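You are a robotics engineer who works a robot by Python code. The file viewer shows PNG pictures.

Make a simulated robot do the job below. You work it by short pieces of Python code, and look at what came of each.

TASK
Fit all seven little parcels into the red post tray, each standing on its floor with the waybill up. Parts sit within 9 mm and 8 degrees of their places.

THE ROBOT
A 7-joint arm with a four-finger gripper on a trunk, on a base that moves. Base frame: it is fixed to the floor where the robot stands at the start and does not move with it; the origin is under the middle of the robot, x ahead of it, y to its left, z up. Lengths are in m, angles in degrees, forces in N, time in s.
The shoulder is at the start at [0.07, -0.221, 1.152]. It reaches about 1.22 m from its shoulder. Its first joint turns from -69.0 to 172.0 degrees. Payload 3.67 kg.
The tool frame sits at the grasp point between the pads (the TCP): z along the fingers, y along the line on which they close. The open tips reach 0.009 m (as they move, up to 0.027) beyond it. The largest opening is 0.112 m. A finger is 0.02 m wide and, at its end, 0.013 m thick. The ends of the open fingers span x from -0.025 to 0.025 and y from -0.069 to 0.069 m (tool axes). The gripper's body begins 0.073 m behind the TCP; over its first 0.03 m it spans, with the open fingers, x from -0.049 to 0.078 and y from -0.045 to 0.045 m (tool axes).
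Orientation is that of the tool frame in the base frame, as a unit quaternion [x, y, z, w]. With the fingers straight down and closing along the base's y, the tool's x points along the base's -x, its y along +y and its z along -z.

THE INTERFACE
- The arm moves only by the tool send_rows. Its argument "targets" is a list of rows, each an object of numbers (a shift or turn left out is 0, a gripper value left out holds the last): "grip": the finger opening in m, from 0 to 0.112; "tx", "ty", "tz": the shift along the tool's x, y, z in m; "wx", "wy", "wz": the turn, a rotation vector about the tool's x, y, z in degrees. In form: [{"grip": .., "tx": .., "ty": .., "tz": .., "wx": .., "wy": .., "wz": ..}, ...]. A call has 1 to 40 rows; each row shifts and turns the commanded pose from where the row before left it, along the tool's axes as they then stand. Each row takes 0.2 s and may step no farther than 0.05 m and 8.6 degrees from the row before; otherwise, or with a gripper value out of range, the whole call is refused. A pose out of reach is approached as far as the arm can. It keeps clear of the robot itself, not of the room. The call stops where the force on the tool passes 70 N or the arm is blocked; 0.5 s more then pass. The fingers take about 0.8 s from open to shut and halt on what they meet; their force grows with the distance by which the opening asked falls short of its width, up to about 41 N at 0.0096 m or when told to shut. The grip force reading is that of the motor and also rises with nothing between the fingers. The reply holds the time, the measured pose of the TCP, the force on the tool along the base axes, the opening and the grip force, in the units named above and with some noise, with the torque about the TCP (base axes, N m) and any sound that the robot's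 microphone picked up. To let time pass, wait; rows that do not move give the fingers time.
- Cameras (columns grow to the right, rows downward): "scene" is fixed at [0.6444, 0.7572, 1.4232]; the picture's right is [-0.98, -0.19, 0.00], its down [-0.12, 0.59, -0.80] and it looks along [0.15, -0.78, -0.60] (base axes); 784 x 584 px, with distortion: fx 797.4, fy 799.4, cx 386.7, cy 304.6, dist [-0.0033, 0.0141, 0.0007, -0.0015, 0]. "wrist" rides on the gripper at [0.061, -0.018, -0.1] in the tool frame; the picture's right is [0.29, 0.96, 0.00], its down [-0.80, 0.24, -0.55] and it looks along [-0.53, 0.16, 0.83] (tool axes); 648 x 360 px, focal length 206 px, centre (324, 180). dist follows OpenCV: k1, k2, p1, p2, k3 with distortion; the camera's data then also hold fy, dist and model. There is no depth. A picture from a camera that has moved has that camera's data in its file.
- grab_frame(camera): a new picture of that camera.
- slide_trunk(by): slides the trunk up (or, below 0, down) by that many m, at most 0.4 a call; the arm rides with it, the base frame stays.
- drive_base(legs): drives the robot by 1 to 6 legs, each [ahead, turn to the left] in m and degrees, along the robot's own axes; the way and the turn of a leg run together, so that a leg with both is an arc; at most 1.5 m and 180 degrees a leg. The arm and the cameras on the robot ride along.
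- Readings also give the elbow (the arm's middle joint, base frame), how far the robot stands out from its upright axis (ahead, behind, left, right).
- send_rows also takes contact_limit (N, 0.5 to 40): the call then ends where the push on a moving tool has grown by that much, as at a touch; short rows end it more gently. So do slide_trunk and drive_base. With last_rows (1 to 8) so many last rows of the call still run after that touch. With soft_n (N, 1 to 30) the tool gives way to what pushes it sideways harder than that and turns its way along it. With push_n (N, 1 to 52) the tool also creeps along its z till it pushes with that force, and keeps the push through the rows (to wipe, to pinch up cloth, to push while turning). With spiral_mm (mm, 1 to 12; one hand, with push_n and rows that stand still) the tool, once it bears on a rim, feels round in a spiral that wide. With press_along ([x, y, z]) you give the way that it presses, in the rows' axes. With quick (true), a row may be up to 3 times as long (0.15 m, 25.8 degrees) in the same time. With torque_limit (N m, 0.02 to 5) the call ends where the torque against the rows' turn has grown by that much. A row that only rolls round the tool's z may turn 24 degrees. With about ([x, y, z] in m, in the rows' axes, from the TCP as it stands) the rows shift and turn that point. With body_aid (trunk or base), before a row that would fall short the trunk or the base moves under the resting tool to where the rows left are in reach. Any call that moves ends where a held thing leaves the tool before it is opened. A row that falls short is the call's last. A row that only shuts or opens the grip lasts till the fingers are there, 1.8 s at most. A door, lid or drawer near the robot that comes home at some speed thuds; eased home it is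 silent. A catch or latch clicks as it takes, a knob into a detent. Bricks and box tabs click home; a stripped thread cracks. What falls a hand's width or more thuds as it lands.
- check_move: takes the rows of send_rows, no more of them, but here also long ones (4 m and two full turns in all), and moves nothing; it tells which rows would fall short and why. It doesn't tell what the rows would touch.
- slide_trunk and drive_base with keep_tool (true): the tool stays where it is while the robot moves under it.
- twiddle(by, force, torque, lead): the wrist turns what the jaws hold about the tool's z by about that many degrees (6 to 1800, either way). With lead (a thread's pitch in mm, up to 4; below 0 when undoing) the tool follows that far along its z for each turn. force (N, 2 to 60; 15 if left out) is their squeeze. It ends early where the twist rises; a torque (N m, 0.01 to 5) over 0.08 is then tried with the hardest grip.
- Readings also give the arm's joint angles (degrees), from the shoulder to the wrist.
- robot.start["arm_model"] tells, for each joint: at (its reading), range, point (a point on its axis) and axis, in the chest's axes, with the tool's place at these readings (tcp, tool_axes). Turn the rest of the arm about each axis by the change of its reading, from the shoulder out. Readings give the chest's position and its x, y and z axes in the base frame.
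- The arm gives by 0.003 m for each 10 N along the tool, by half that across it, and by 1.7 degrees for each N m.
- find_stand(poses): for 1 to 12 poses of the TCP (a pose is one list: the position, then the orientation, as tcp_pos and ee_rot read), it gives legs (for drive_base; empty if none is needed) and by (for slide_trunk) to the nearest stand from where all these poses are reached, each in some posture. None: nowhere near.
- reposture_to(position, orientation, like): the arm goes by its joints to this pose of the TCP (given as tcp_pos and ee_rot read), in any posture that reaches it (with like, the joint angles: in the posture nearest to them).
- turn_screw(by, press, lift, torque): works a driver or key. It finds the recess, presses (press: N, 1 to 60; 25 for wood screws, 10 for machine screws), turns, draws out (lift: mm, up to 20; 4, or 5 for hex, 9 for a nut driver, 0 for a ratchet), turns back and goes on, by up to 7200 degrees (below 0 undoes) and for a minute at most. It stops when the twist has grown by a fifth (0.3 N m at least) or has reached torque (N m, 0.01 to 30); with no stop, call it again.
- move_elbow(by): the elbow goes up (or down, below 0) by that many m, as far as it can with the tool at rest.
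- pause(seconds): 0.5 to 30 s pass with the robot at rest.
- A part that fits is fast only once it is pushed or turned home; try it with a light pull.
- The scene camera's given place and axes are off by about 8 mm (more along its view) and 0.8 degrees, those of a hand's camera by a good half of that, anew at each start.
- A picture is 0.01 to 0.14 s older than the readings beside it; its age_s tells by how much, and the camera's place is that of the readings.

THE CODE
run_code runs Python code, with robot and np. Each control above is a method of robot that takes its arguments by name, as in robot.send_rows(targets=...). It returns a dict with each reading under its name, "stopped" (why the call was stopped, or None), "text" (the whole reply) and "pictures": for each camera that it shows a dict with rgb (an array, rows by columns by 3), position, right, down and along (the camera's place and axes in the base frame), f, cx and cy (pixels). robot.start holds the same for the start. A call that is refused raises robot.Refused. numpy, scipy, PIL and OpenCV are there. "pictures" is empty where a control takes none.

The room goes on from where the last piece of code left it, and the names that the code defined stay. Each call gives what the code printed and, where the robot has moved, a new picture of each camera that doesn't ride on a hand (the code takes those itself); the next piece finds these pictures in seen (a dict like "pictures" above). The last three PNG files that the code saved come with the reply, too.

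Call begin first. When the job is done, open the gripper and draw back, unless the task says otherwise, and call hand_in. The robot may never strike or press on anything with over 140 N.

Request:
begin()

```text
The code runs in /workdir/runs/start0.
t: 0.0
tcp_pos: [0.4636, 0.2712, 1.1127]
ee_rot: [0.0, 1.0, 0.0, 0.001]
contact_force: [0.0, 1.0, 0.5]
ft_torque: [0.02, 0.02, 0.01]
gripper_width: 0.1121
grasp_force: 0.1
joint angles: [118.4, 1.8, 87.0, 106.5, 116.9, 80.5, -78.2]
elbow: [0.5288, -0.1985, 1.3999]
trunk travel left (down, up): [-0.6, 0.24]
robot x, y, heading: [0.0001, 0.0009, -0.1]
stands out: [0.617, 0.28, 0.35, 0.3]
chest position: [0.0002, 0.0004, 1.1519]
chest axes: [[1.0, 0.0, -0.0002], [0.0, 1.0, 0.0001], [0.0002, -0.0001, 1.0]]
at 0 s; pictures: scene
```

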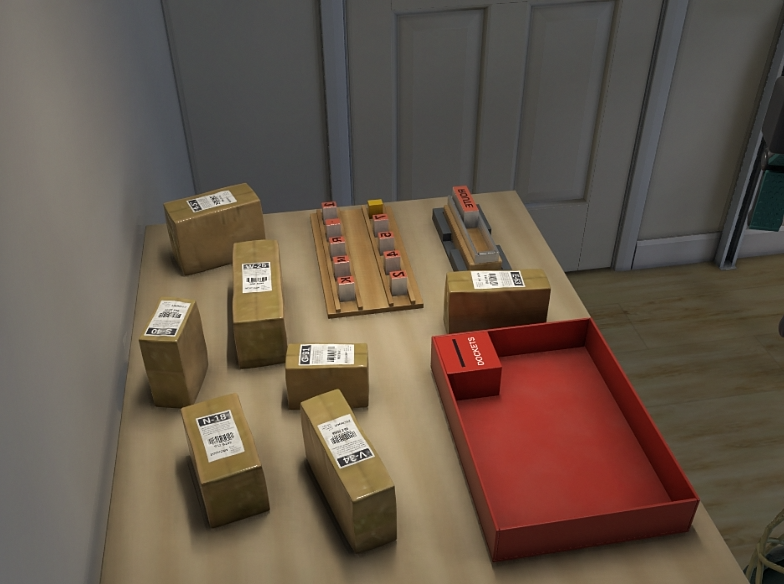

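```python
import json, numpy as np
from PIL import Image
s=robot.start
for k,v in s.items():
    if k!='pictures': print(k, v)
for k,v in s['pictures'].items():
    print(k,{a:(b if a!='rgb' else b.shape) for a,b in v.items()})
r=robot.grab_frame(camera='wrist')
print(r.keys())
for k,v in r['pictures'].items():
    print(k,{a:(b if a!='rgb' else b.shape) for a,b in v.items()})
Image.fromarray(r['pictures']['wrist']['rgb']).resize((1296,720),Image.LANCZOS).save('w.png')
Image.fromarray(s['pictures']['scene']['rgb']).resize((1568,1168),Image.LANCZOS).save('s.png')
```

```text
stopped None
text t: 0.0
tcp_pos: [0.4636, 0.2712, 1.1127]
ee_rot: [0.0, 1.0, 0.0, 0.001]
contact_force: [0.0, 1.0, 0.5]
ft_torque: [0.02, 0.02, 0.01]
gripper_width: 0.1121
grasp_force: 0.1
joint angles: [118.4, 1.8, 87.0, 106.5, 116.9, 80.5, -78.2]
elbow: [0.5288, -0.1985, 1.3999]
trunk travel left (down, up): [-0.6, 0.24]
robot x, y, heading: [0.0001, 0.0009, -0.1]
stands out: [0.617, 0.28, 0.35, 0.3]
chest position: [0.0002, 0.0004, 1.1519]
chest axes: [[1.0, 0.0, -0.0002], [0.0, 1.0, 0.0001], [0.0002, -0.0001, 1.0]]
t 0.0
tcp_pos [0.4636, 0.2712, 1.1127]
ee_rot [0.0, 1.0, 0.0, 0.001]
contact_force [0.0, 1.0, 0.5]
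ft_torque [0.02, 0.02, 0.01]
gripper_width 0.1121
grasp_force 0.1
joint angles [118.4, 1.8, 87.0, 106.5, 116.9, 80.5, -78.2]
elbow [0.5288, -0.1985, 1.3999]
trunk travel left (down, up) [-0.6, 0.24]
robot x, y, heading [0.0001, 0.0009, -0.1]
stands out [0.617, 0.28, 0.35, 0.3]
chest position [0.0002, 0.0004, 1.1519]
chest axes [[1.0, 0.0, -0.0002], [0.0, 1.0, 0.0001], [0.0002, -0.0001, 1.0]]
arm_model {'at': [118.37, 1.76, 86.97, 106.52, 116.87, 80.45, -78.24], 'range': [[-66.0, 170.0], [-23.0, 147.0], [-147.0, 147.0], [2.0, 144.0], [-164.0, 164.0], [-115.0, 115.0], [-172.0, 172.0]], 'point': [[0.0698, -0.1361, 0.0001], [0.0698, -0.2214, 0.0001], [0.207, -0.2262, 0.0742], [0.529, -0.2009, 0.246], [0.5296, -0.0432, 0.2368], [0.4643, 0.272, 0.1827], [0.4644, 0.272, 0.1277]], 'axis': [[0.0, -1.0, 0.0001], [0.4753, -0.0001, -0.8798], [0.8794, -0.0307, 0.4751], [-0.4732, 0.053, 0.8794], [-0.2001, 0.9656, -0.1658], [-0.9792, -0.203, -0.0008], [0.0008, 0.0002, -1.0]], 'slides': [False, False, False, False, False, False, False], 'tcp': [0.4645, 0.272, -0.0388], 'tool_axes': [[-1.0, 0.0009, -0.0008], [0.0009, 1.0, 0.0002], [0.0008, 0.0002, -1.0]]}
scene {'position': array([0.6444, 0.7572, 1.4232]), 'right': array([-0.9813, -0.1927,  0.    ]), 'down': array([-0.1165,  0.5934, -0.7964]), 'along': array([ 0.1535, -0.7815, -0.6047]), 'f': 797.4, 'cx': 386.7, 'cy': 304.6, 'fy': 799.4, 'dist': array([-0.0033,  0.0141,  0.0007, -0.0015,  0.    ]), 'model': 'radial', 'age_s': 0.079, 'rgb': (584, 784, 3)}
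wrist {'position': array([0.4042, 0.2531, 1.2129]), 'right': array([-2.862e-01,  9.581e-01,  1.000e-04]), 'down': array([0.7981, 0.2383, 0.5534]), 'along': array([ 0.5303,  0.1584, -0.8329]), 'f': 206.2, 'cx': 324.0, 'cy': 180.0, 'age_s': 0.05, 'rgb': (360, 648, 3)}
dict_keys(['stopped', 'text', 'taken', 'pictures'])
wrist {'position': array([0.4042, 0.2531, 1.2129]), 'right': array([-2.862e-01,  9.581e-01,  1.000e-04]), 'down': array([0.7981, 0.2383, 0.5534]), 'along': array([ 0.5303,  0.1584, -0.8329]), 'f': 206.2, 'cx': 324.0, 'cy': 180.0, 'age_s': 0.05, 'rgb': (360, 648, 3)}
at 0 s; pictures: w.png, s.png
```

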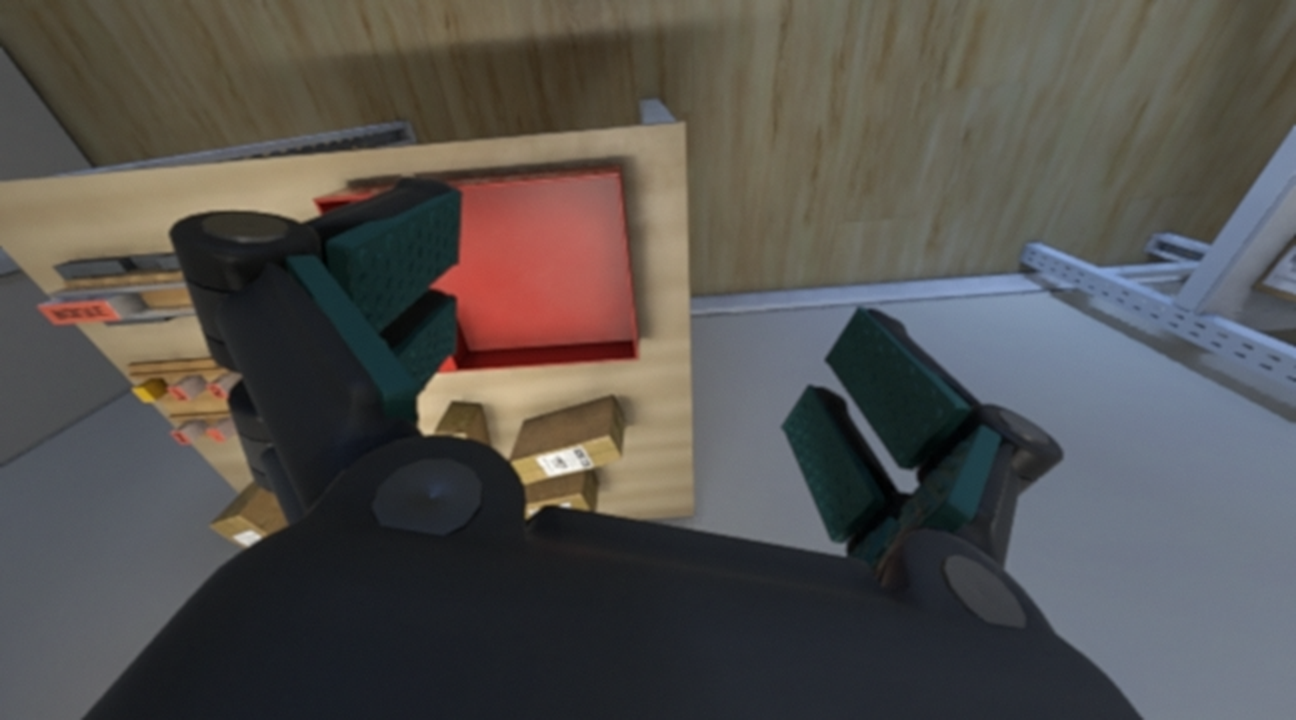

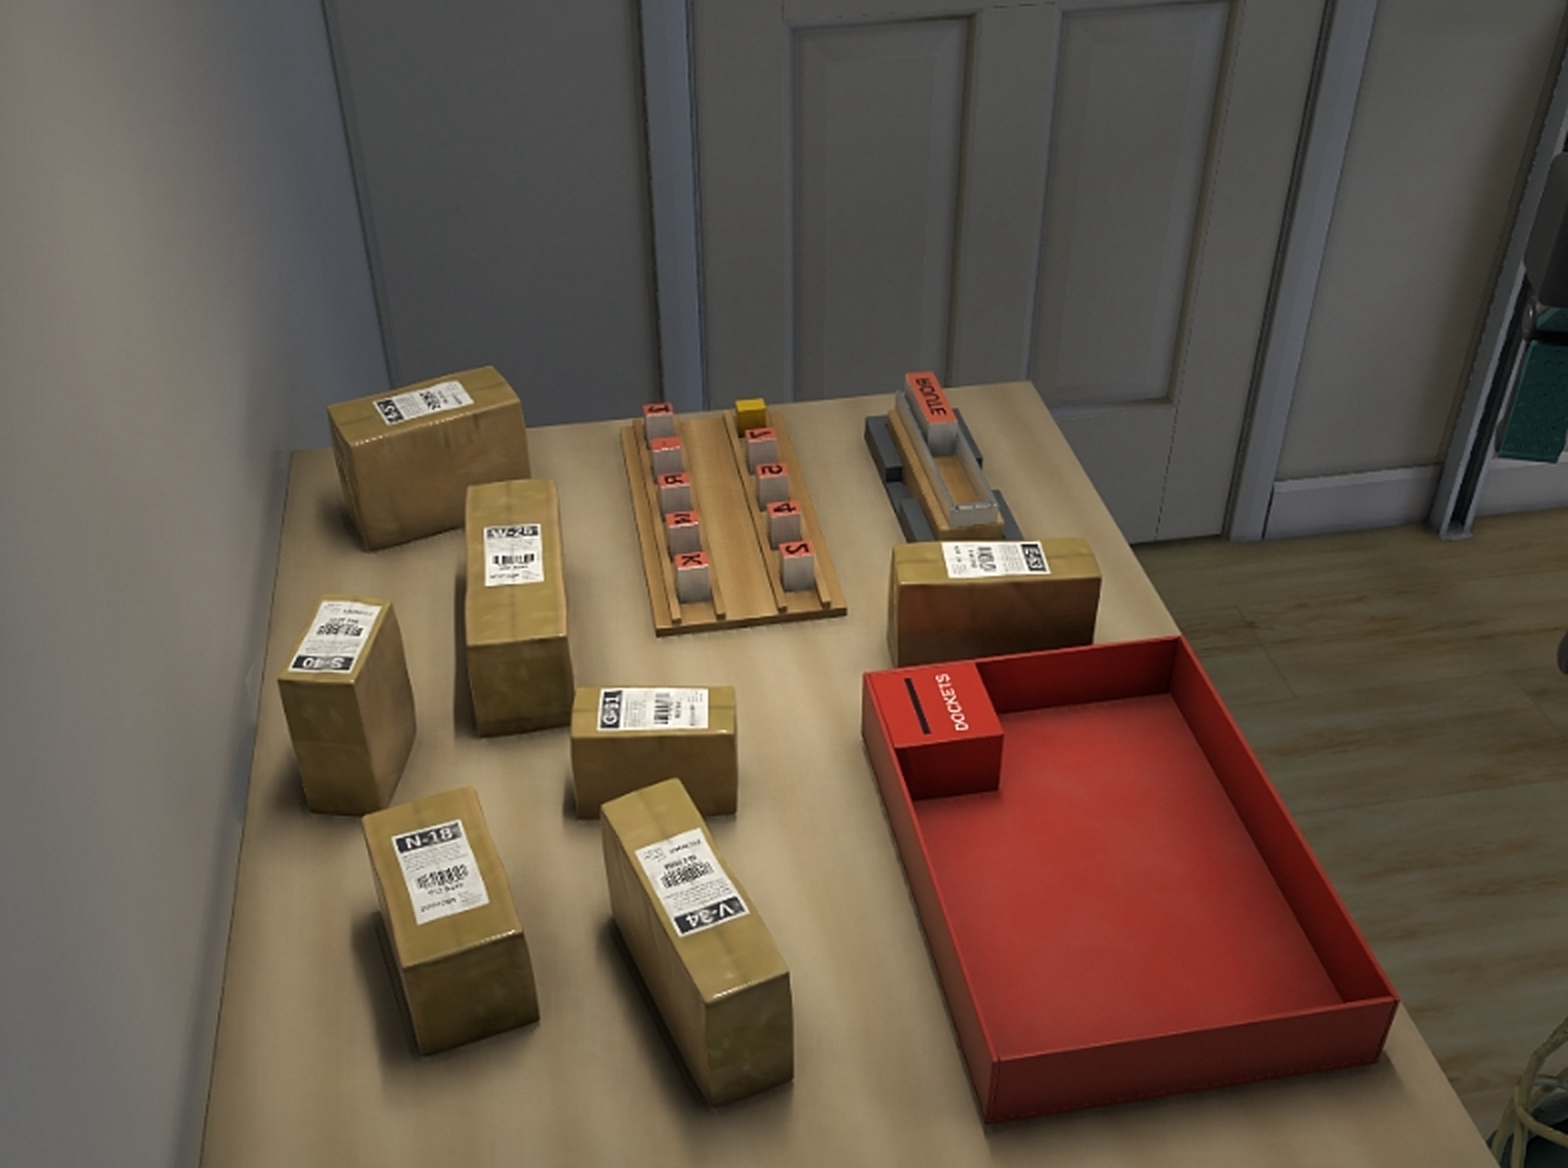

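```python
import cv2
from scipy.spatial.transform import Rotation as Rot
from scipy.optimize import least_squares
np.set_printoptions(precision=4,suppress=True,linewidth=160)
S0=s['pictures']['scene']; W0=r['pictures']['wrist']
def camR(c):
    M=np.array([c['right'],c['down'],c['along']],float)
    U,_,Vt=np.linalg.svd(M); return U@Vt
def camK(c): return np.array([[c['f'],0,c['cx']],[0,c.get('fy',c['f']),c['cy']],[0,0,1.]])
def ray(c,u,v):
    d=c.get('dist',None)
    p=cv2.undistortPoints(np.array([[[u,v]]],float),camK(c),None if d is None else np.array(d,float))[0,0]
    w=camR(c).T@np.array([p[0],p[1],1.]); return np.array(c['position'],float),w/np.linalg.norm(w)
def onz(c,u,v,z):
    o,d=ray(c,u,v); return o+d*(z-o[2])/d[2]
def proj(c,P):
    P=np.atleast_2d(P).astype(float); X=(P-np.array(c['position']))@camR(c).T
    x=X[:,0]/X[:,2]; y=X[:,1]/X[:,2]
    d=c.get('dist',None)
    if d is not None:
        k1,k2,p1,p2,k3=d; r2=x*x+y*y; g=1+k1*r2+k2*r2**2+k3*r2**3
        x,y=x*g+2*p1*x*y+p2*(r2+2*x*x), y*g+p1*(r2+2*y*y)+2*p2*x*y
    return np.c_[c['f']*x+c['cx'],c.get('fy',c['f'])*y+c['cy']]
def tri(obs):
    A=np.zeros((3,3));b=np.zeros(3);R=[]
    for c,u,v in obs:
        o,d=ray(c,u,v);M=np.eye(3)-np.outer(d,d);A+=M;b+=M@o;R.append((M,o))
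    P=np.linalg.solve(A,b); return P,[np.linalg.norm(M@(P-o)) for M,o in R]
h=lambda u,v,k=2:((u+.5)/k-.5,(v+.5)/k-.5)
print(tri([(S0,*h(988,1062)),(W0,*h(637,357))]))
print(tri([(S0,*h(1397,999)),(W0,*h(620,170))]))
print(tri([(S0,*h(1181,637)),(W0,*h(315,200))]))
print(tri([(S0,*h(790,975)),(W0,*h(612,432))]))
print(tri([(S0,*h(792,1078)),(W0,*h(614,396))]))
```

```text
(array([0.6371, 0.3106, 0.8445]), [np.float64(0.0008661382677124252), np.float64(0.000866138267712448)])
(array([0.4619, 0.2484, 0.8543]), [np.float64(0.0023395285766833825), np.float64(0.00233952857668338)])
(array([0.5544, 0.0171, 0.865 ]), [np.float64(0.0006274470630431135), np.float64(0.0006274470630429831)])
(array([0.7252, 0.3055, 0.8734]), [np.float64(0.001177101166395127), np.float64(0.0011771011663950191)])
(array([0.7257, 0.3054, 0.805 ]), [np.float64(0.0019856368285638727), np.float64(0.001985636828564108)])
at 0 s; pictures: none, as the robot has not moved
```

```python
for n,pts,z in [('table',[(291,452),(1030,381),(200,1166),(1505,1166)],0.80),
  ('tray rim',[(988,1062),(1397,999),(1181,637),(864,673)],0.85),
  ('tray bot',[(986,1122),(1380,1062)],0.80),
  ('dock',[(864,673),(975,661),(1003,734),(896,746)],0.85),
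  ('V',[(602,803),(679,779),(790,975),(708,1003)],0.875),
  ('N',[(363,817),(474,786),(524,931),(406,968)],0.875),
  ('S',[(320,599),(393,600),(355,682),(279,679)],0.875),
  ('W',[(467,485),(554,479),(567,636),(467,642)],0.875),
  ('G',[(575,687),(735,686),(737,733),(570,735)],0.875),
  ('E',[(892,545),(1088,538),(1102,577),(897,586)],0.875),
  ('K',[(328,406),(493,366),(520,400),(351,446)],0.875)]:
    P=np.array([onz(S0,*h(*p),z) for p in pts]);print(n,P[:,:2].round(3).tolist(),np.linalg.norm(P-np.roll(P,-1,0),axis=1))
im=Image.fromarray(S0['rgb'])
im.crop((130,170,410,430)).resize((1400,1300),Image.BICUBIC).save('a.png')
im.crop((160,370,420,570)).resize((1300,1000),Image.BICUBIC).save('b.png')
im.crop((420,250,720,570)).resize((1200,1280),Image.BICUBIC).save('c.png')
```

```text
table [[1.191, -0.169], [0.66, -0.383], [0.973, 0.399], [0.406, 0.288]] [0.5726 0.8422 0.5783 0.9088]
tray rim [[0.637, 0.316], [0.459, 0.246], [0.552, -0.004], [0.729, 0.065]] [0.1911 0.2666 0.1889 0.2674]
tray bot [[0.634, 0.31], [0.454, 0.241]] [0.1921 0.1921]
dock [[0.729, 0.065], [0.668, 0.042], [0.647, 0.101], [0.703, 0.122]] [0.0647 0.0629 0.0591 0.0628]
V [[0.836, 0.218], [0.803, 0.195], [0.726, 0.306], [0.758, 0.327]] [0.0406 0.1354 0.0384 0.1344]
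N [[0.947, 0.25], [0.902, 0.219], [0.848, 0.304], [0.892, 0.334]] [0.055  0.1007 0.0534 0.1008]
S [[1.041, 0.089], [0.999, 0.082], [0.992, 0.155], [1.033, 0.16]] [0.042  0.0734 0.0414 0.0718]
W [[0.999, -0.042], [0.947, -0.059], [0.892, 0.095], [0.944, 0.11]] [0.0547 0.1634 0.055  0.1616]
G [[0.875, 0.136], [0.791, 0.119], [0.782, 0.155], [0.866, 0.173]] [0.0854 0.0377 0.086  0.0384]
E [[0.726, -0.028], [0.611, -0.058], [0.601, -0.019], [0.718, 0.013]] [0.1193 0.04   0.1208 0.0414]
K [[1.126, -0.118], [1.035, -0.193], [1.0, -0.151], [1.09, -0.072]] [0.1189 0.0545 0.1195 0.0585]
at 0 s; pictures: a.png, b.png, c.png
```

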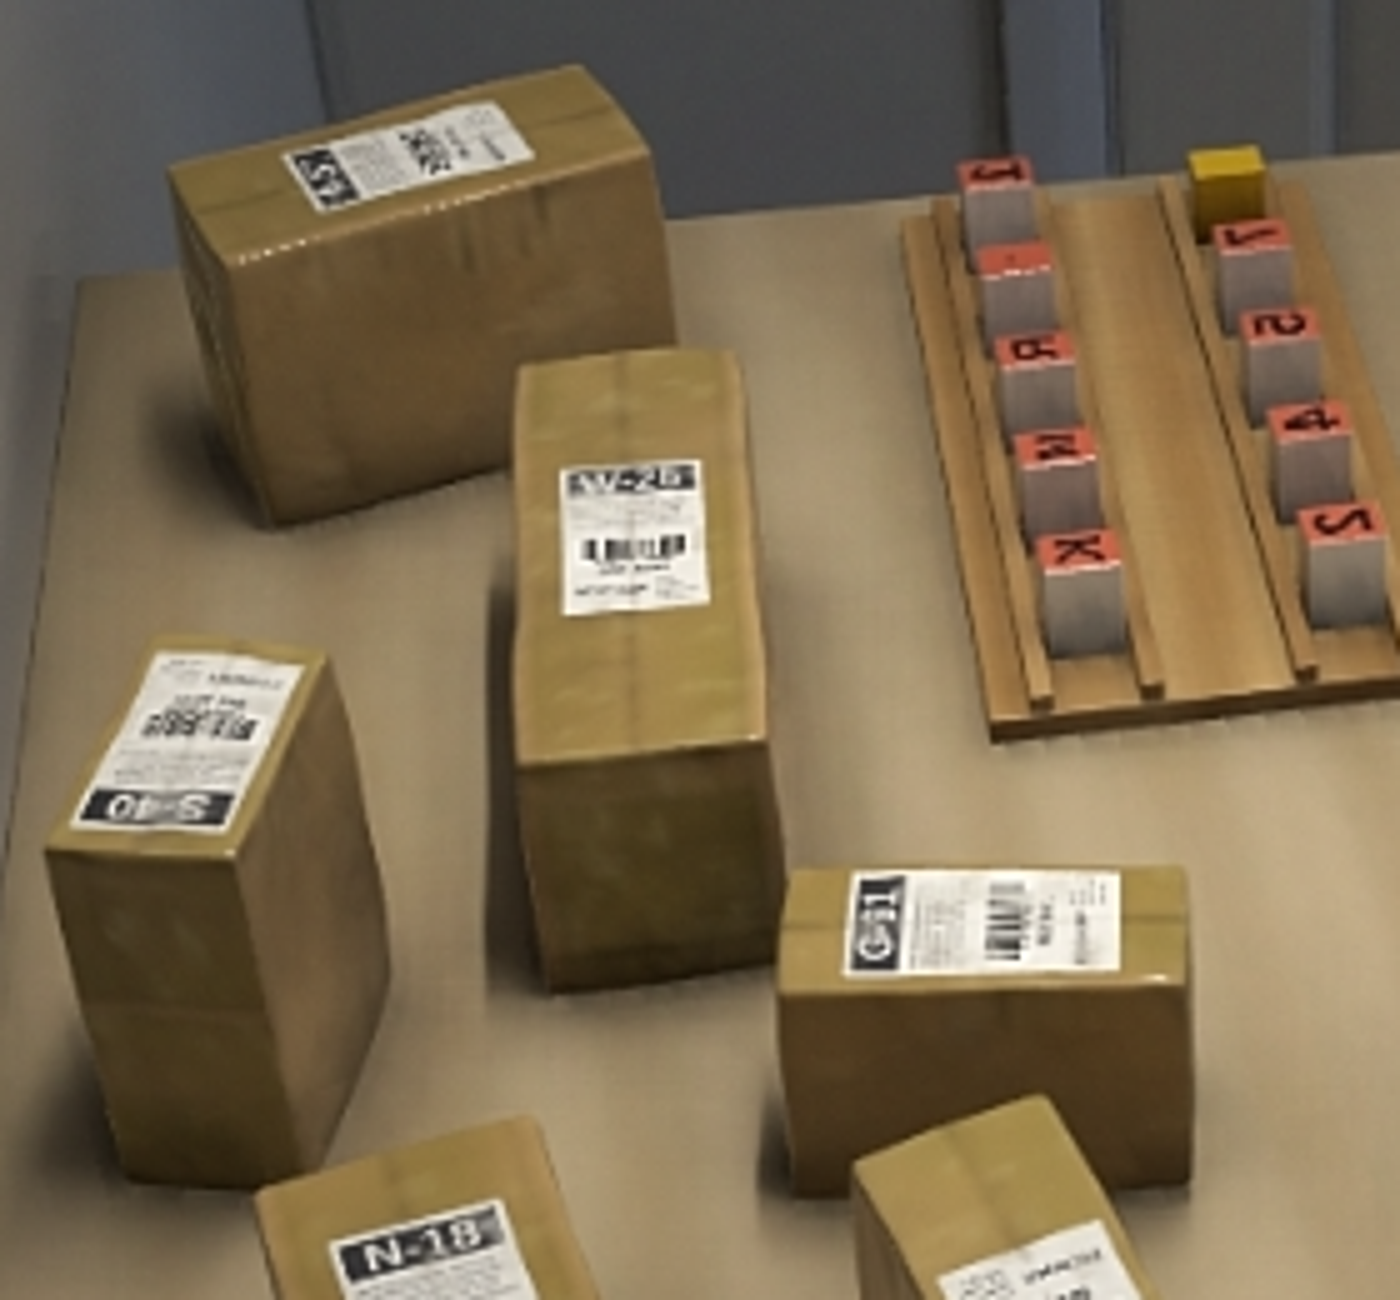

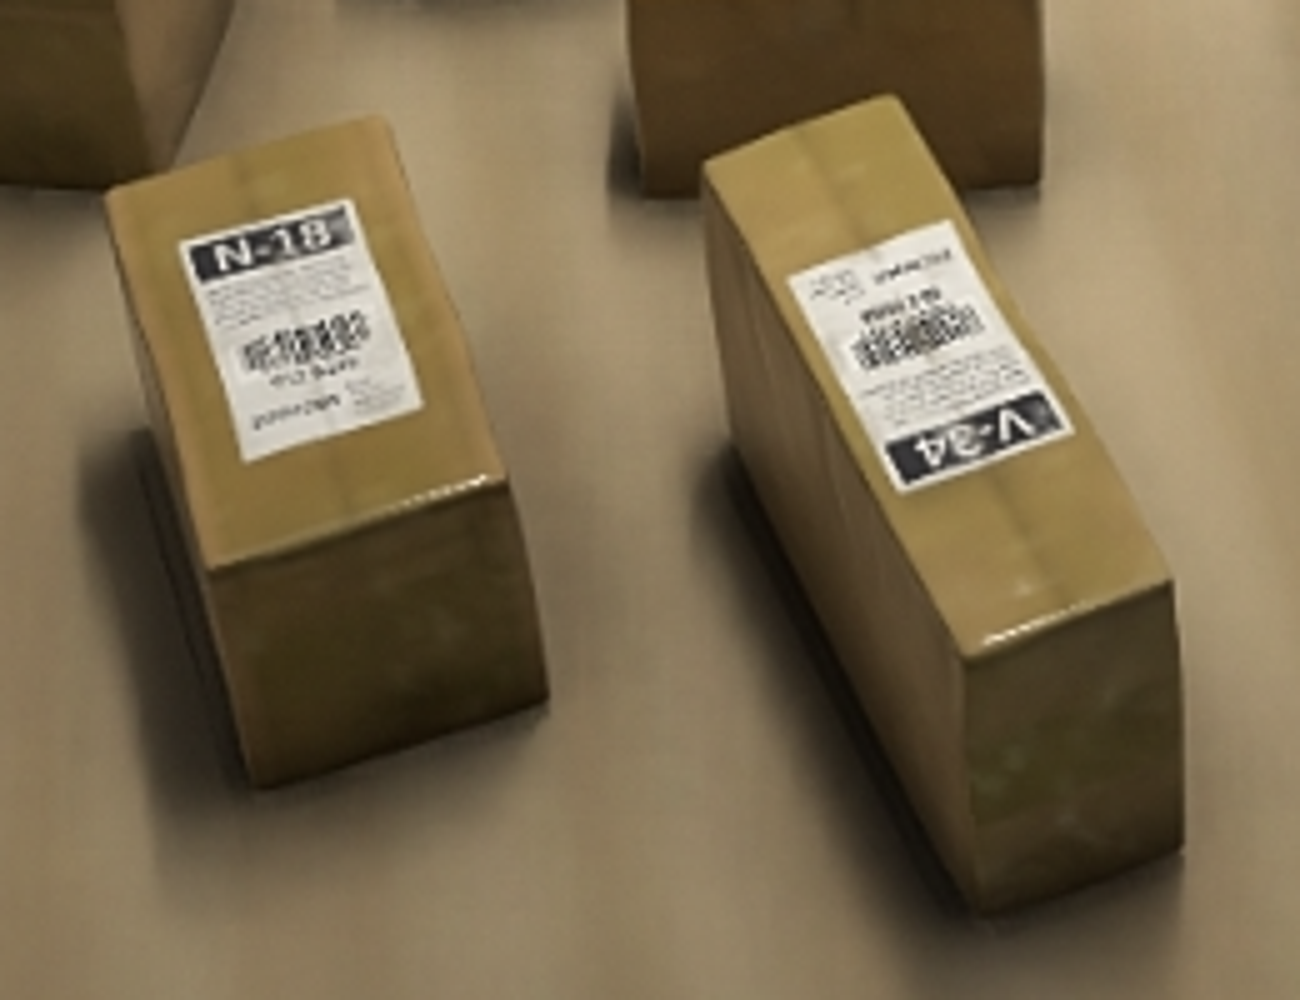

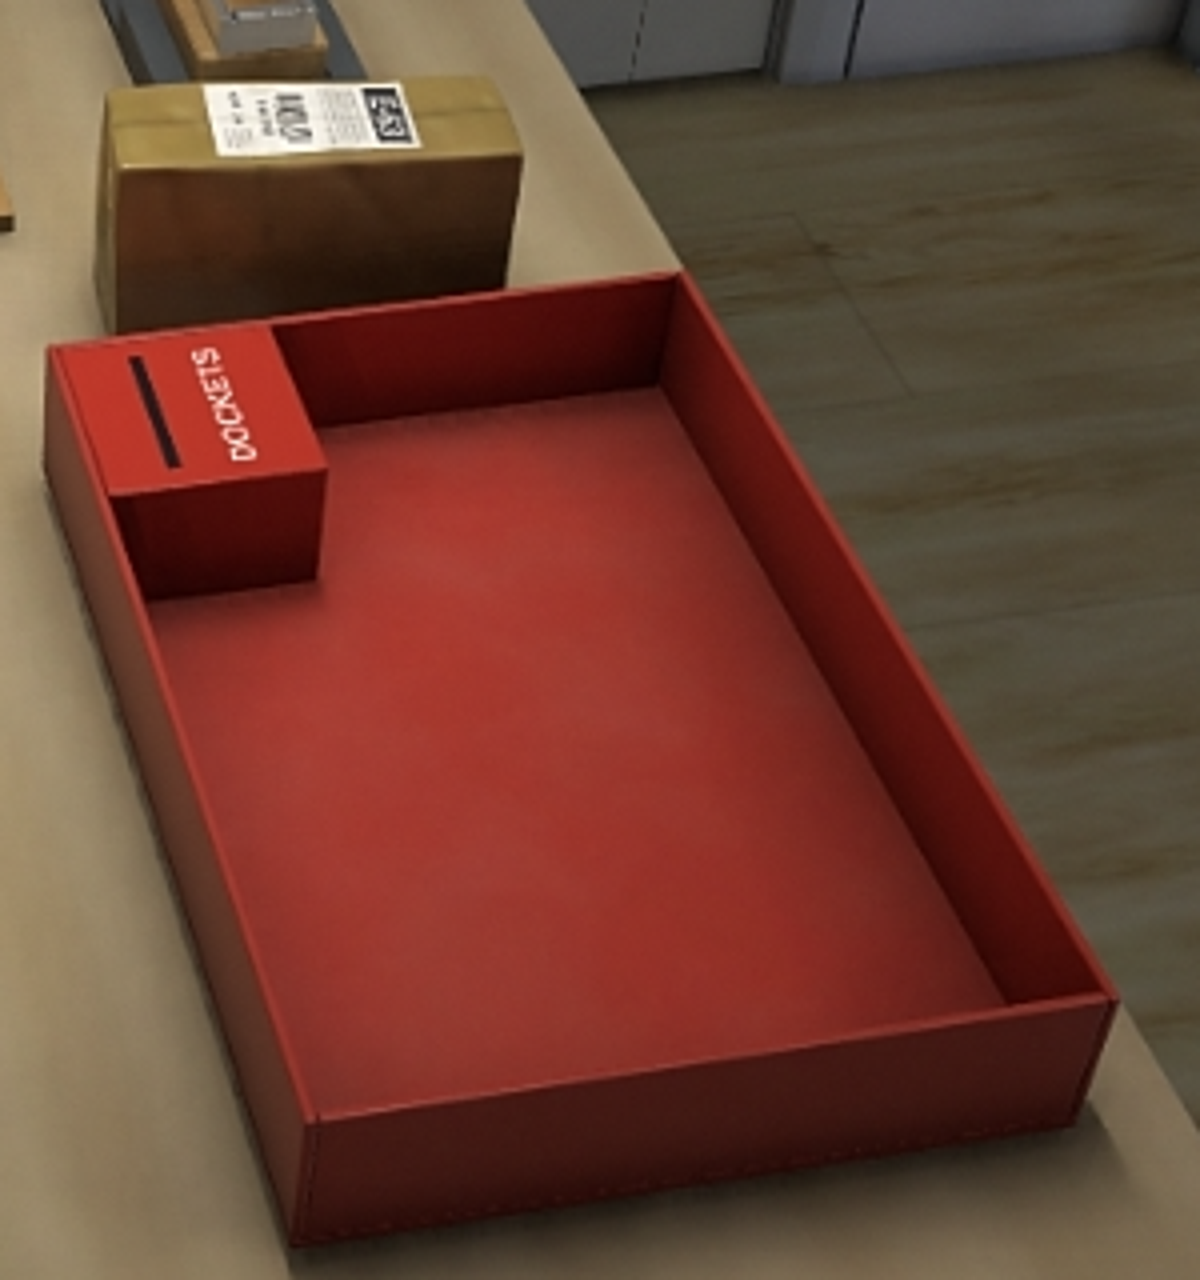

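```python
R0=np.diag([-1.,1,-1])
def Rz(a): return Rot.from_euler('z',a,degrees=True).as_matrix()
def Rd(yaw): return Rz(yaw)@R0
def quat(R): return Rot.from_matrix(R).as_quat().tolist()
last=dict(robot.start)
def pose(r=None):
    r=r or last
    return np.array(r['tcp_pos'],float),Rot.from_quat(r['ee_rot']).as_matrix()
def mkrows(p0,Ra,p1,Rb,step=0.04,astep=8,grip=None,ease=True):
    rv=Rot.from_matrix(Ra.T@Rb).as_rotvec()
    d=np.linalg.norm(p1-p0); a=np.degrees(np.linalg.norm(rv))
    n=max(1,int(np.ceil(max(d/step,a/astep))))
    if ease and n>=3:
        w=np.r_[0.35,0.7,np.ones(n-2),0.7,0.35]
    else: w=np.ones(n)
    w=w/w.sum(); rows=[];R=Ra.copy()
    for wi in w:
        t=R.T@((p1-p0)*wi); q=np.degrees(rv*wi)
        row=dict(tx=float(t[0]),ty=float(t[1]),tz=float(t[2]),wx=float(q[0]),wy=float(q[1]),wz=float(q[2]))
        if grip is not None: row['grip']=float(grip)
        rows.append(row); R=R@Rot.from_rotvec(rv*wi).as_matrix()
    return rows
targets=[[1.06,-0.13,0.86],[1.016,0.12,0.86],[0.9,0.277,0.86],[0.55,0.03,0.86],[0.5,0.23,0.86],[1.06,-0.13,1.02],[1.016,0.12,1.02],[0.55,0.03,1.02]]
print(robot.find_stand(poses=[t+quat(Rd(20)) for t in targets]))
p,R=pose()
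for t in targets[:3]:
    print(robot.check_move(targets=mkrows(p,R,np.array(t),Rd(20),step=0.1))['text'])
```

```text
{'stopped': None, 'text': 'legs: [[0.0, -26.6], [0.3354, 0.0], [0.0, 41.6]]\nby: 0.0', 'legs': [[0.0, -26.6], [0.3354, 0.0], [0.0, 41.6]], 'by': 0.0, 'pictures': {}}
would fall short: row 9, 10 (row 9: joint 7 at its end (1 is at the shoulder); short by 0.006 m and 0.0 degrees; another posture of the arm reaches the last pose; with body_aid the robot looks for a place from which the rows are in reach)
would fall short: row 9 (row 9: joint 7 at its end (1 is at the shoulder); short by 0.009 m and 0.0 degrees; no clear posture reaches the last pose from here; it does with the base 0.1 m ahead and 0.0 to the left; it does with the tool turned by [10.0, -28.0, 0.0] degrees about the base axes; with body_aid the robot looks for a place from which the rows are in reach)
every row is in reach
at 0 s; pictures: scene
```

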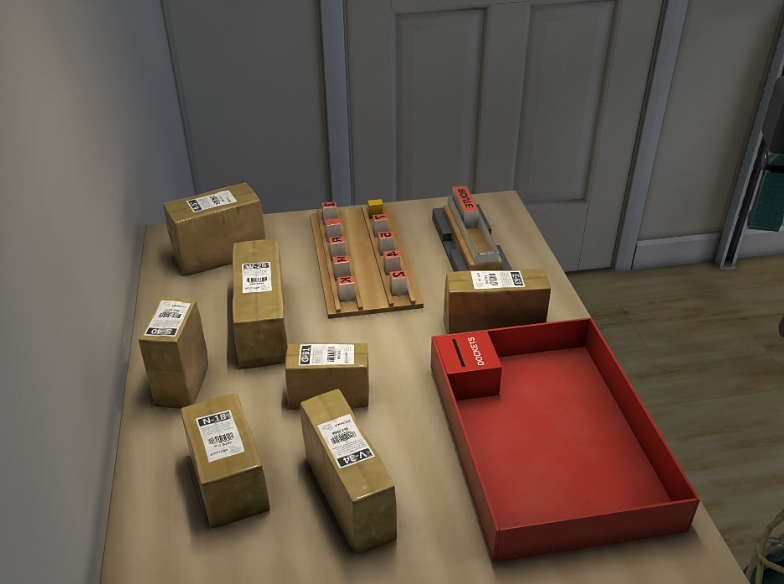

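```python
def show(r,keys=('t','stopped','tcp_pos','ee_rot','contact_force','ft_torque','gripper_width','grasp_force','joint angles')):
    print({k:r.get(k) for k in keys})
r=robot.drive_base(legs=[[0,20],[0.07,0]]); last=r
print(r['text'])
W=robot.grab_frame(camera='wrist')['pictures']['wrist']
Image.fromarray(W['rgb']).resize((1296,720),Image.LANCZOS).save('w.png')
```

```text
t: 2.4
tcp_pos: [0.4102, 0.4389, 1.1131]
ee_rot: [-0.173, 0.985, 0.0, 0.0]
contact_force: [-0.5, -0.7, -0.5]
ft_torque: [-0.03, 0.04, 0.04]
gripper_width: 0.1121
grasp_force: 0.0
joint angles: [118.4, 1.8, 87.0, 106.5, 116.9, 80.5, -78.2]
elbow: [0.6332, 0.0151, 1.3955]
trunk travel left (down, up): [-0.6, 0.24]
robot x, y, heading: [0.0669, 0.0259, 20.1]
stands out: [0.619, 0.28, 0.35, 0.3]
chest position: [0.0677, 0.0247, 1.1511]
chest axes: [[0.9397, 0.342, -0.0012], [-0.342, 0.9397, 0.0003], [0.0012, 0.0002, 1.0]]
at 2 s; pictures: scene, w.png
```

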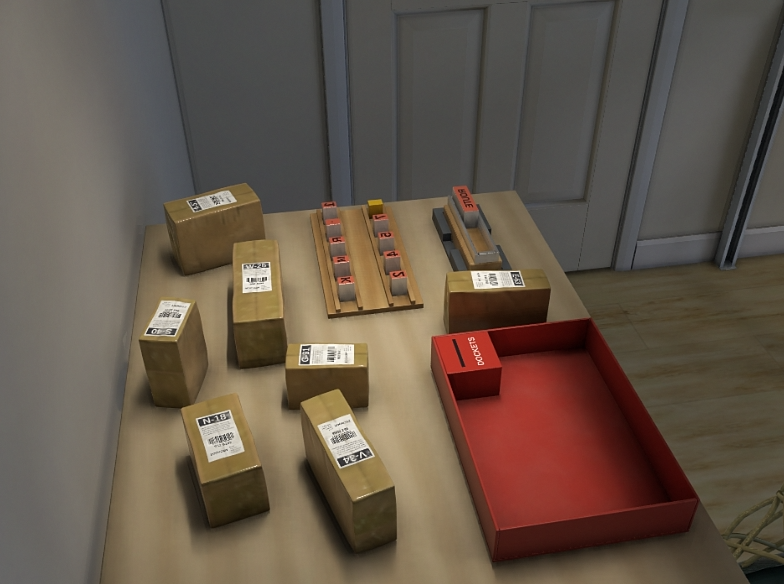

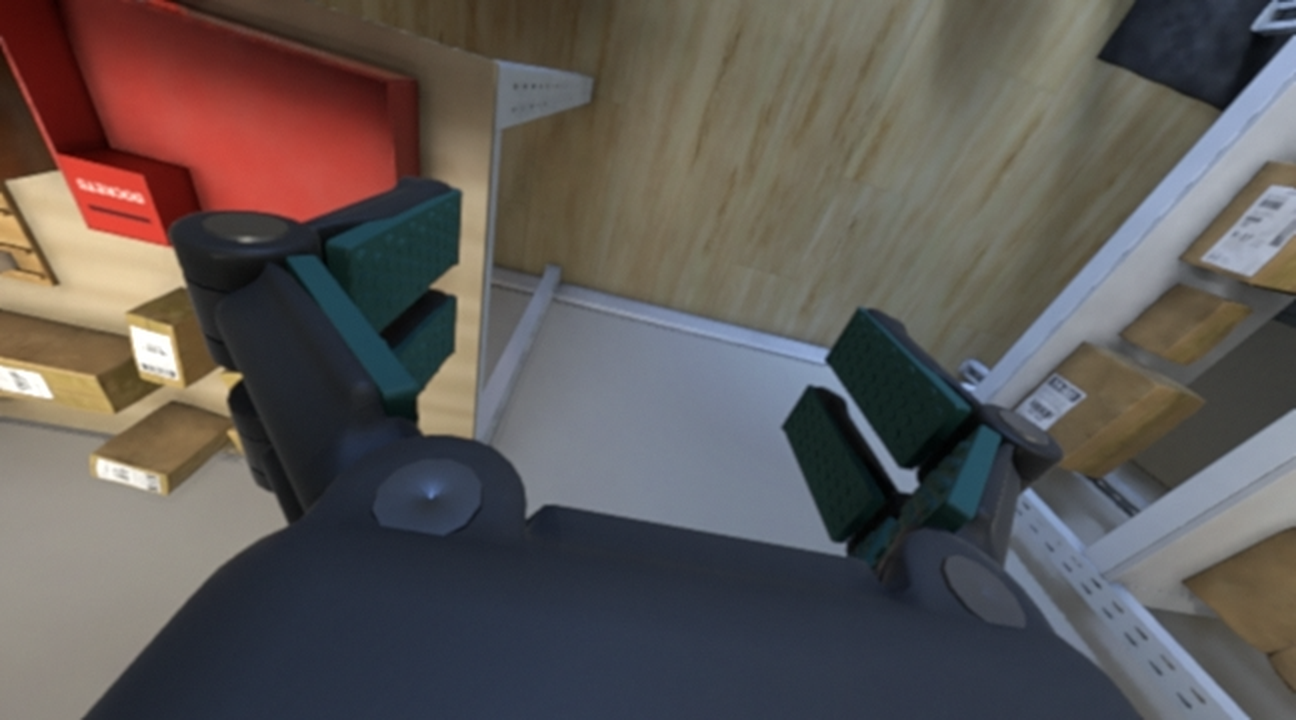

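```python
def send(rows,**kw):
    global last
    r=None
    for i in range(0,len(rows),40):
        r=robot.send_rows(targets=rows[i:i+40],**kw); last=r
        if r['stopped']: print('STOPPED',r['stopped']); break
    return r
def goto(p1,R1,step=0.04,astep=8,grip=None,check=True,**kw):
    p,R=pose(); rows=mkrows(p,R,np.array(p1,float),R1,step,astep,grip)
    if check:
        c=robot.check_move(targets=rows[:40])['text']
        if 'every row is in reach' not in c:
            print('CHECK',c); return None
    return send(rows,**kw)
shots=[]
def snap(tag=''):
    global last
    r=robot.pause(seconds=0.5); last=r
    c=robot.grab_frame(camera='wrist')['pictures']['wrist']; c=dict(c); c['tcp']=pose(r); c['tag']=tag; c['grip']=r['gripper_width']
    shots.append(c); return c
def sheet(cs,name,k=1.0,cols=2):
    ims=[cv2.resize(c['rgb'] if isinstance(c,dict) else c,None,fx=k,fy=k,interpolation=cv2.INTER_CUBIC) for c in cs]
    while len(ims)%cols: ims.append(np.zeros_like(ims[0]))
    Image.fromarray(np.vstack([np.hstack(ims[i:i+cols]) for i in range(0,len(ims),cols)])).save(name)
r=goto([0.6,0.17,1.05],Rd(20)); show(r); print(r['elbow']); snap()
r=goto([0.72,0.2,1.03],Rd(20)); show(r); print(r['elbow']); snap()
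sheet(shots,'w.png',1.5,1)
```

```text
{'t': 5.0, 'stopped': None, 'tcp_pos': [0.5996, 0.1702, 1.0493], 'ee_rot': [-0.173, 0.985, 0.001, 0.0], 'contact_force': [-0.3, 0.9, 0.6], 'ft_torque': [0.02, 0.03, -0.01], 'gripper_width': 0.1121, 'grasp_force': 0.0, 'joint angles': [114.4, 38.3, 78.4, 125.2, 107.9, 82.4, -96.2]}
[0.6796, -0.3031, 1.3222]
{'t': 7.2, 'stopped': None, 'tcp_pos': [0.7189, 0.1993, 1.0307], 'ee_rot': [-0.174, 0.985, 0.0, 0.0], 'contact_force': [-0.3, 0.1, -0.6], 'ft_torque': [0.01, 0.04, 0.02], 'gripper_width': 0.1121, 'grasp_force': 0.0, 'joint angles': [110.5, 36.1, 76.3, 110.1, 105.1, 83.3, -108.8]}
[0.6931, -0.277, 1.2986]
at 8 s; pictures: scene, w.png
```

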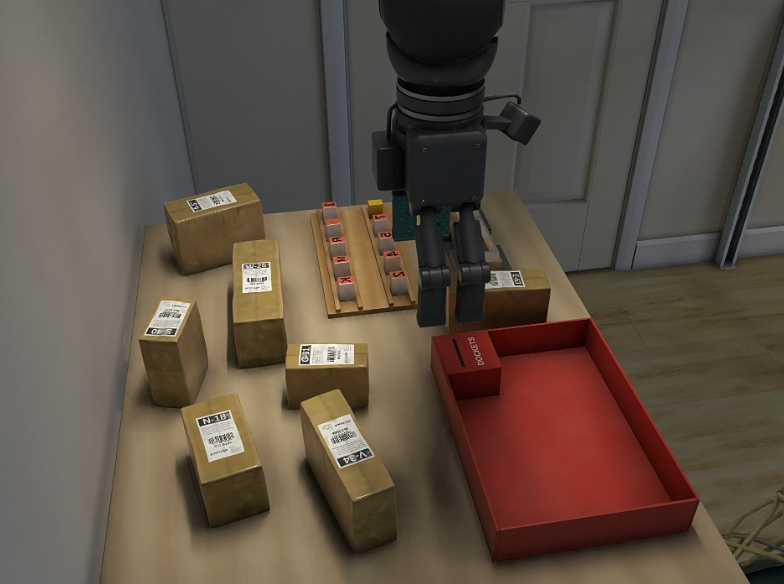

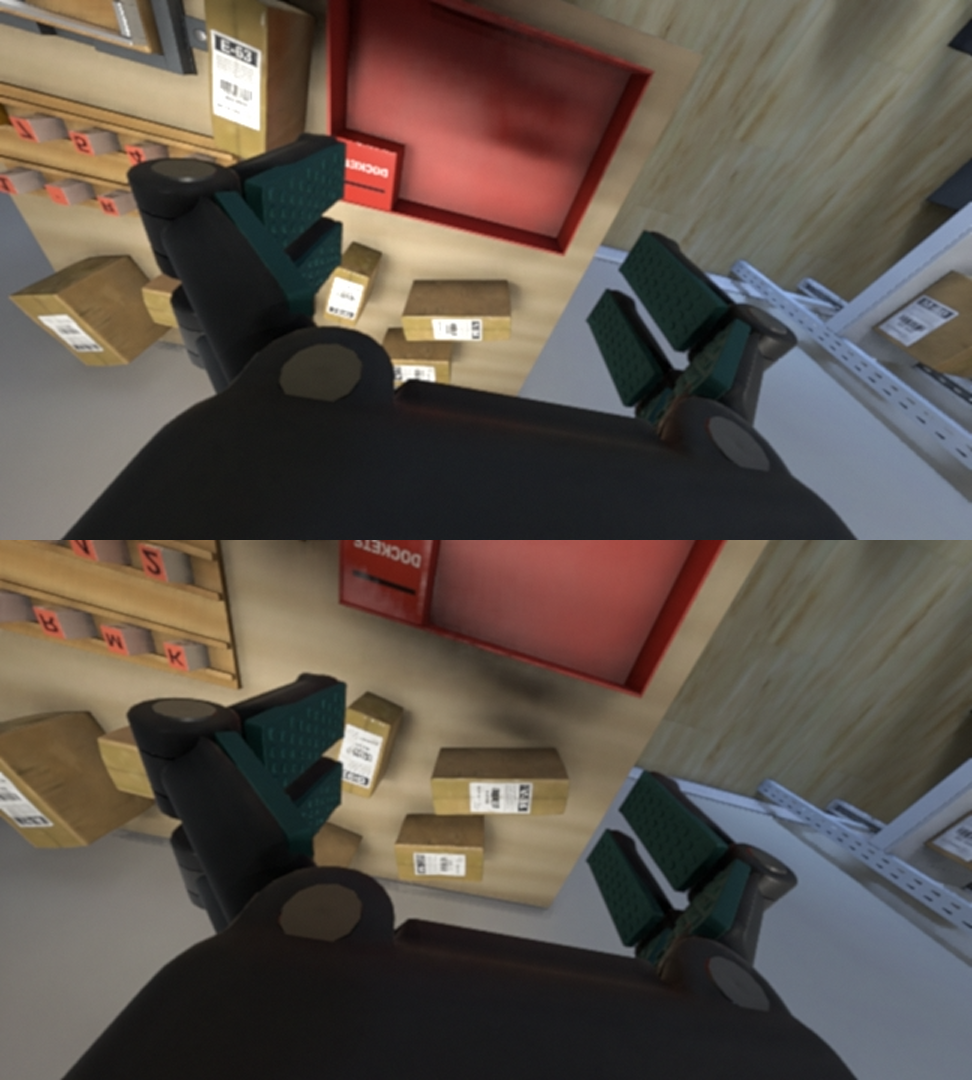

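```python
TA=21.0
def uv(u,v,z): return Rz(TA)@np.array([u,v,z])
def touv(P): return np.array(P)@Rz(TA)
n0=len(shots)
for u,v,z,yaw in [(0.78,-0.05,0.96,20),(0.88,-0.08,0.95,20),(0.80,-0.18,0.96,20),(0.91,-0.26,0.96,20),(0.85,-0.34,0.96,15),(0.89,-0.49,0.97,10)]:
    r=goto(uv(u,v,z),Rd(yaw))
    if r is None: continue
    print(r['joint angles'],r['elbow'],r['contact_force']); snap()
sheet(shots[n0:],'w.png',1.2,2)
```

```text
[105.7, 31.9, 73.5, 104.8, 101.2, 79.1, -110.6] [0.71, -0.2376, 1.2654] [-0.6, 0.1, 0.4]
[103.1, 29.6, 73.3, 90.1, 101.7, 80.2, -122.2] [0.7168, -0.2137, 1.2486] [0.2, -0.2, 0.5]
[106.0, 43.7, 72.0, 105.8, 99.2, 80.3, -120.0] [0.6853, -0.3408, 1.2514] [-0.5, -0.5, 0.9]
[103.5, 41.5, 72.4, 86.5, 100.5, 82.4, -137.3] [0.6959, -0.3183, 1.2373] [0.2, 0.0, 0.6]
[106.4, 52.6, 70.5, 96.4, 99.0, 82.4, -133.5] [0.6521, -0.4143, 1.2403] [0.3, -0.1, -0.1]
[106.2, 56.2, 69.5, 82.3, 99.7, 84.6, -146.3] [0.6365, -0.4414, 1.2312] [0.1, -0.2, 0.6]
at 21 s; pictures: scene, w.png
```

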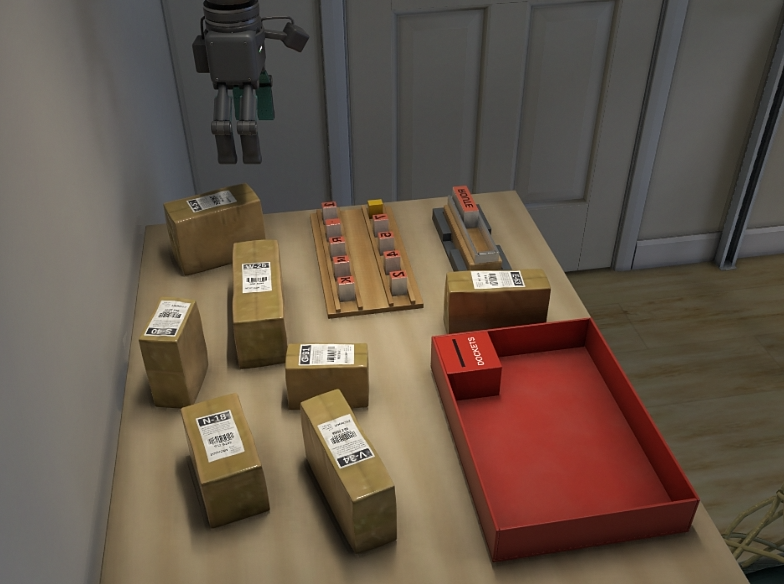

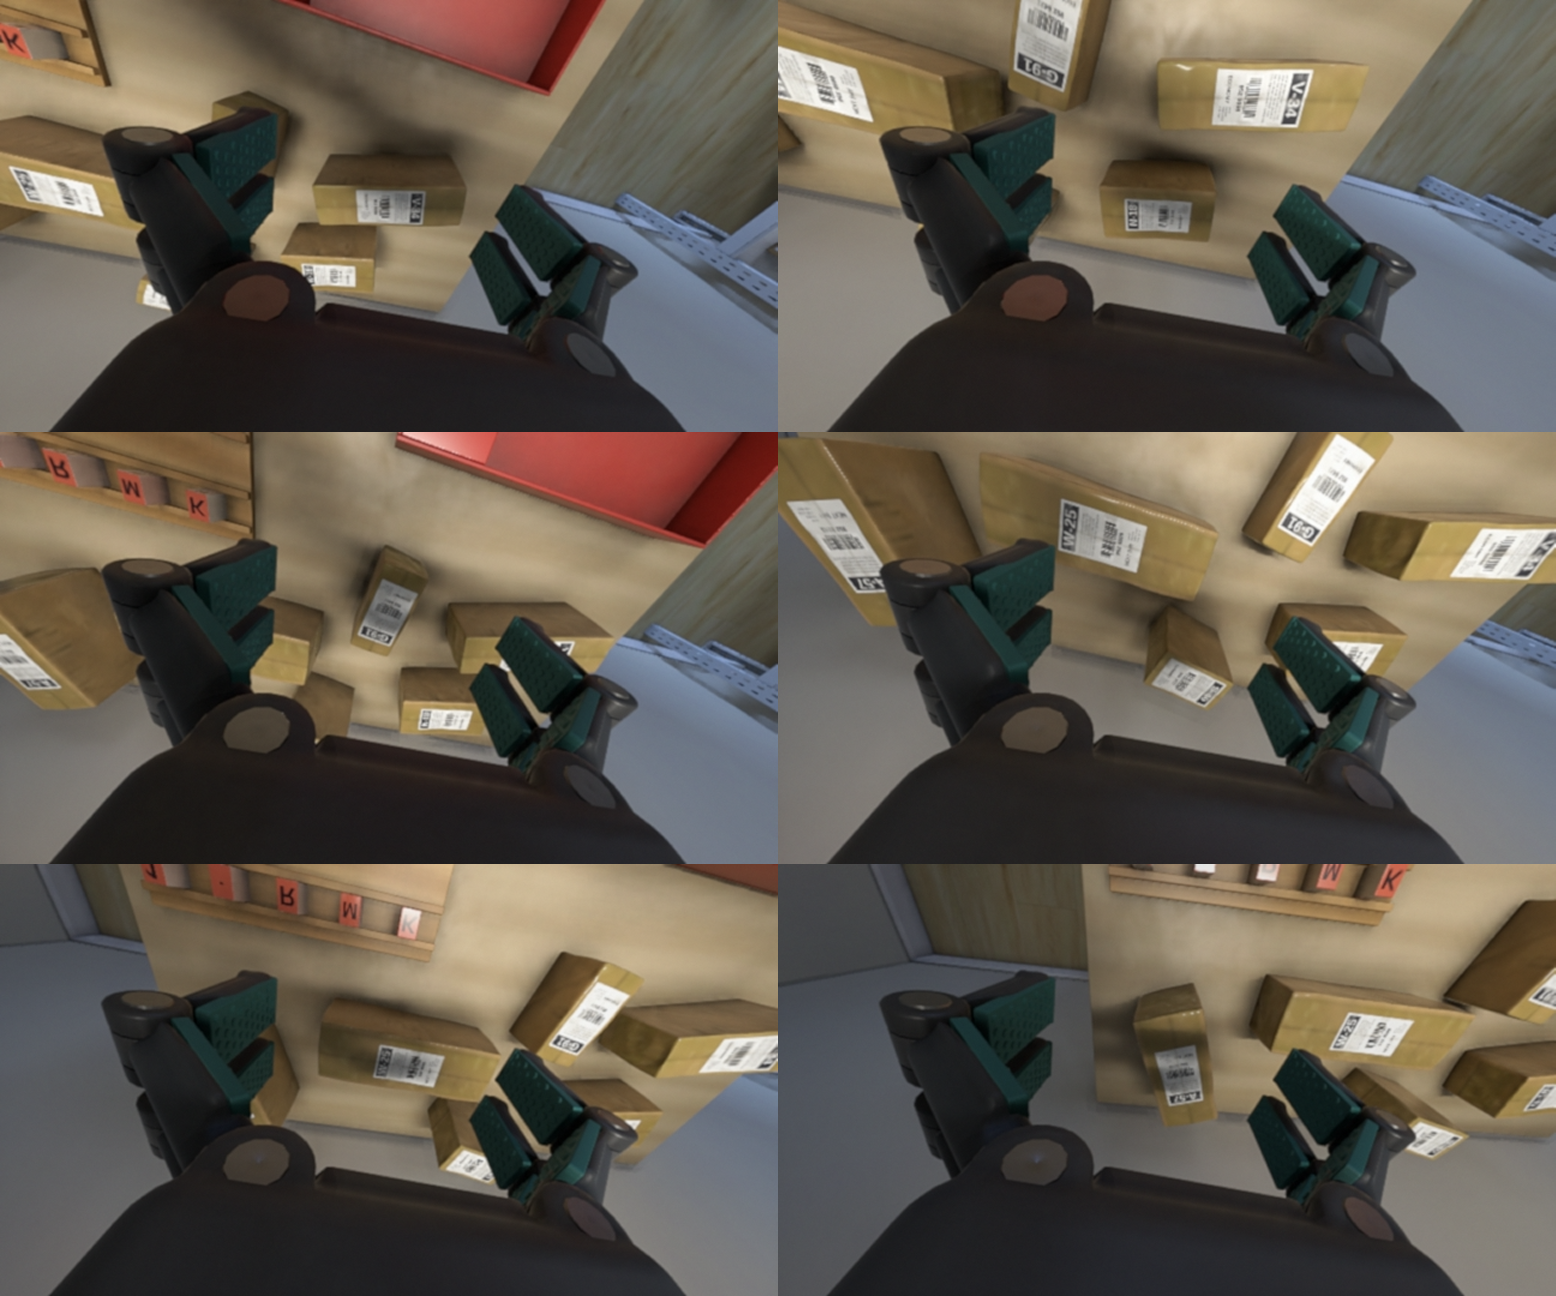

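```python
n0=len(shots)
for u,v,z,yaw in [(0.90,-0.50,0.98,-70),(0.90,-0.33,0.98,-70),(0.91,-0.22,0.98,-70),(0.87,-0.08,0.97,-70),(0.83,-0.08,0.97,-160),(0.88,-0.2,0.98,-160),(0.88,-0.42,0.98,-160),(0.66,-0.27,0.96,-160)]:
    r=goto(uv(u,v,z),Rd(yaw))
    if r is None: continue
    print(r['joint angles'],r['elbow'],r['contact_force']); snap()
sheet(shots[n0:],'w.png',1.2,2)
```

```text
[108.5, 55.2, 67.1, 79.7, 101.9, 84.8, -68.0] [0.6392, -0.4365, 1.244] [-0.5, -0.4, -1.3]
[108.5, 46.7, 67.8, 87.8, 102.9, 82.1, -51.6] [0.6724, -0.3685, 1.2595] [0.1, 0.1, -0.4]
[108.0, 38.3, 68.5, 87.4, 104.6, 80.8, -45.1] [0.6927, -0.295, 1.2701] [0.8, 0.5, 0.0]
[107.1, 29.3, 70.0, 91.6, 104.7, 78.6, -31.7] [0.7101, -0.217, 1.2785] [-0.4, 0.7, -1.4]
[113.5, 29.9, 62.5, 98.3, 108.8, 73.0, 60.4] [0.6927, -0.2256, 1.3194] [0.4, 0.0, 0.2]
[113.3, 37.2, 61.5, 92.4, 108.5, 76.2, 48.0] [0.6869, -0.2931, 1.3082] [0.1, -0.4, -0.2]
[115.3, 52.1, 58.0, 88.2, 105.7, 79.0, 30.5] [0.6426, -0.4203, 1.2818] [-0.6, -0.2, -0.7]
[121.3, 58.3, 56.7, 125.3, 99.9, 76.4, 61.3] [0.6048, -0.4716, 1.2907] [0.3, 0.4, -0.7]
at 42 s; pictures: scene, w.png
```

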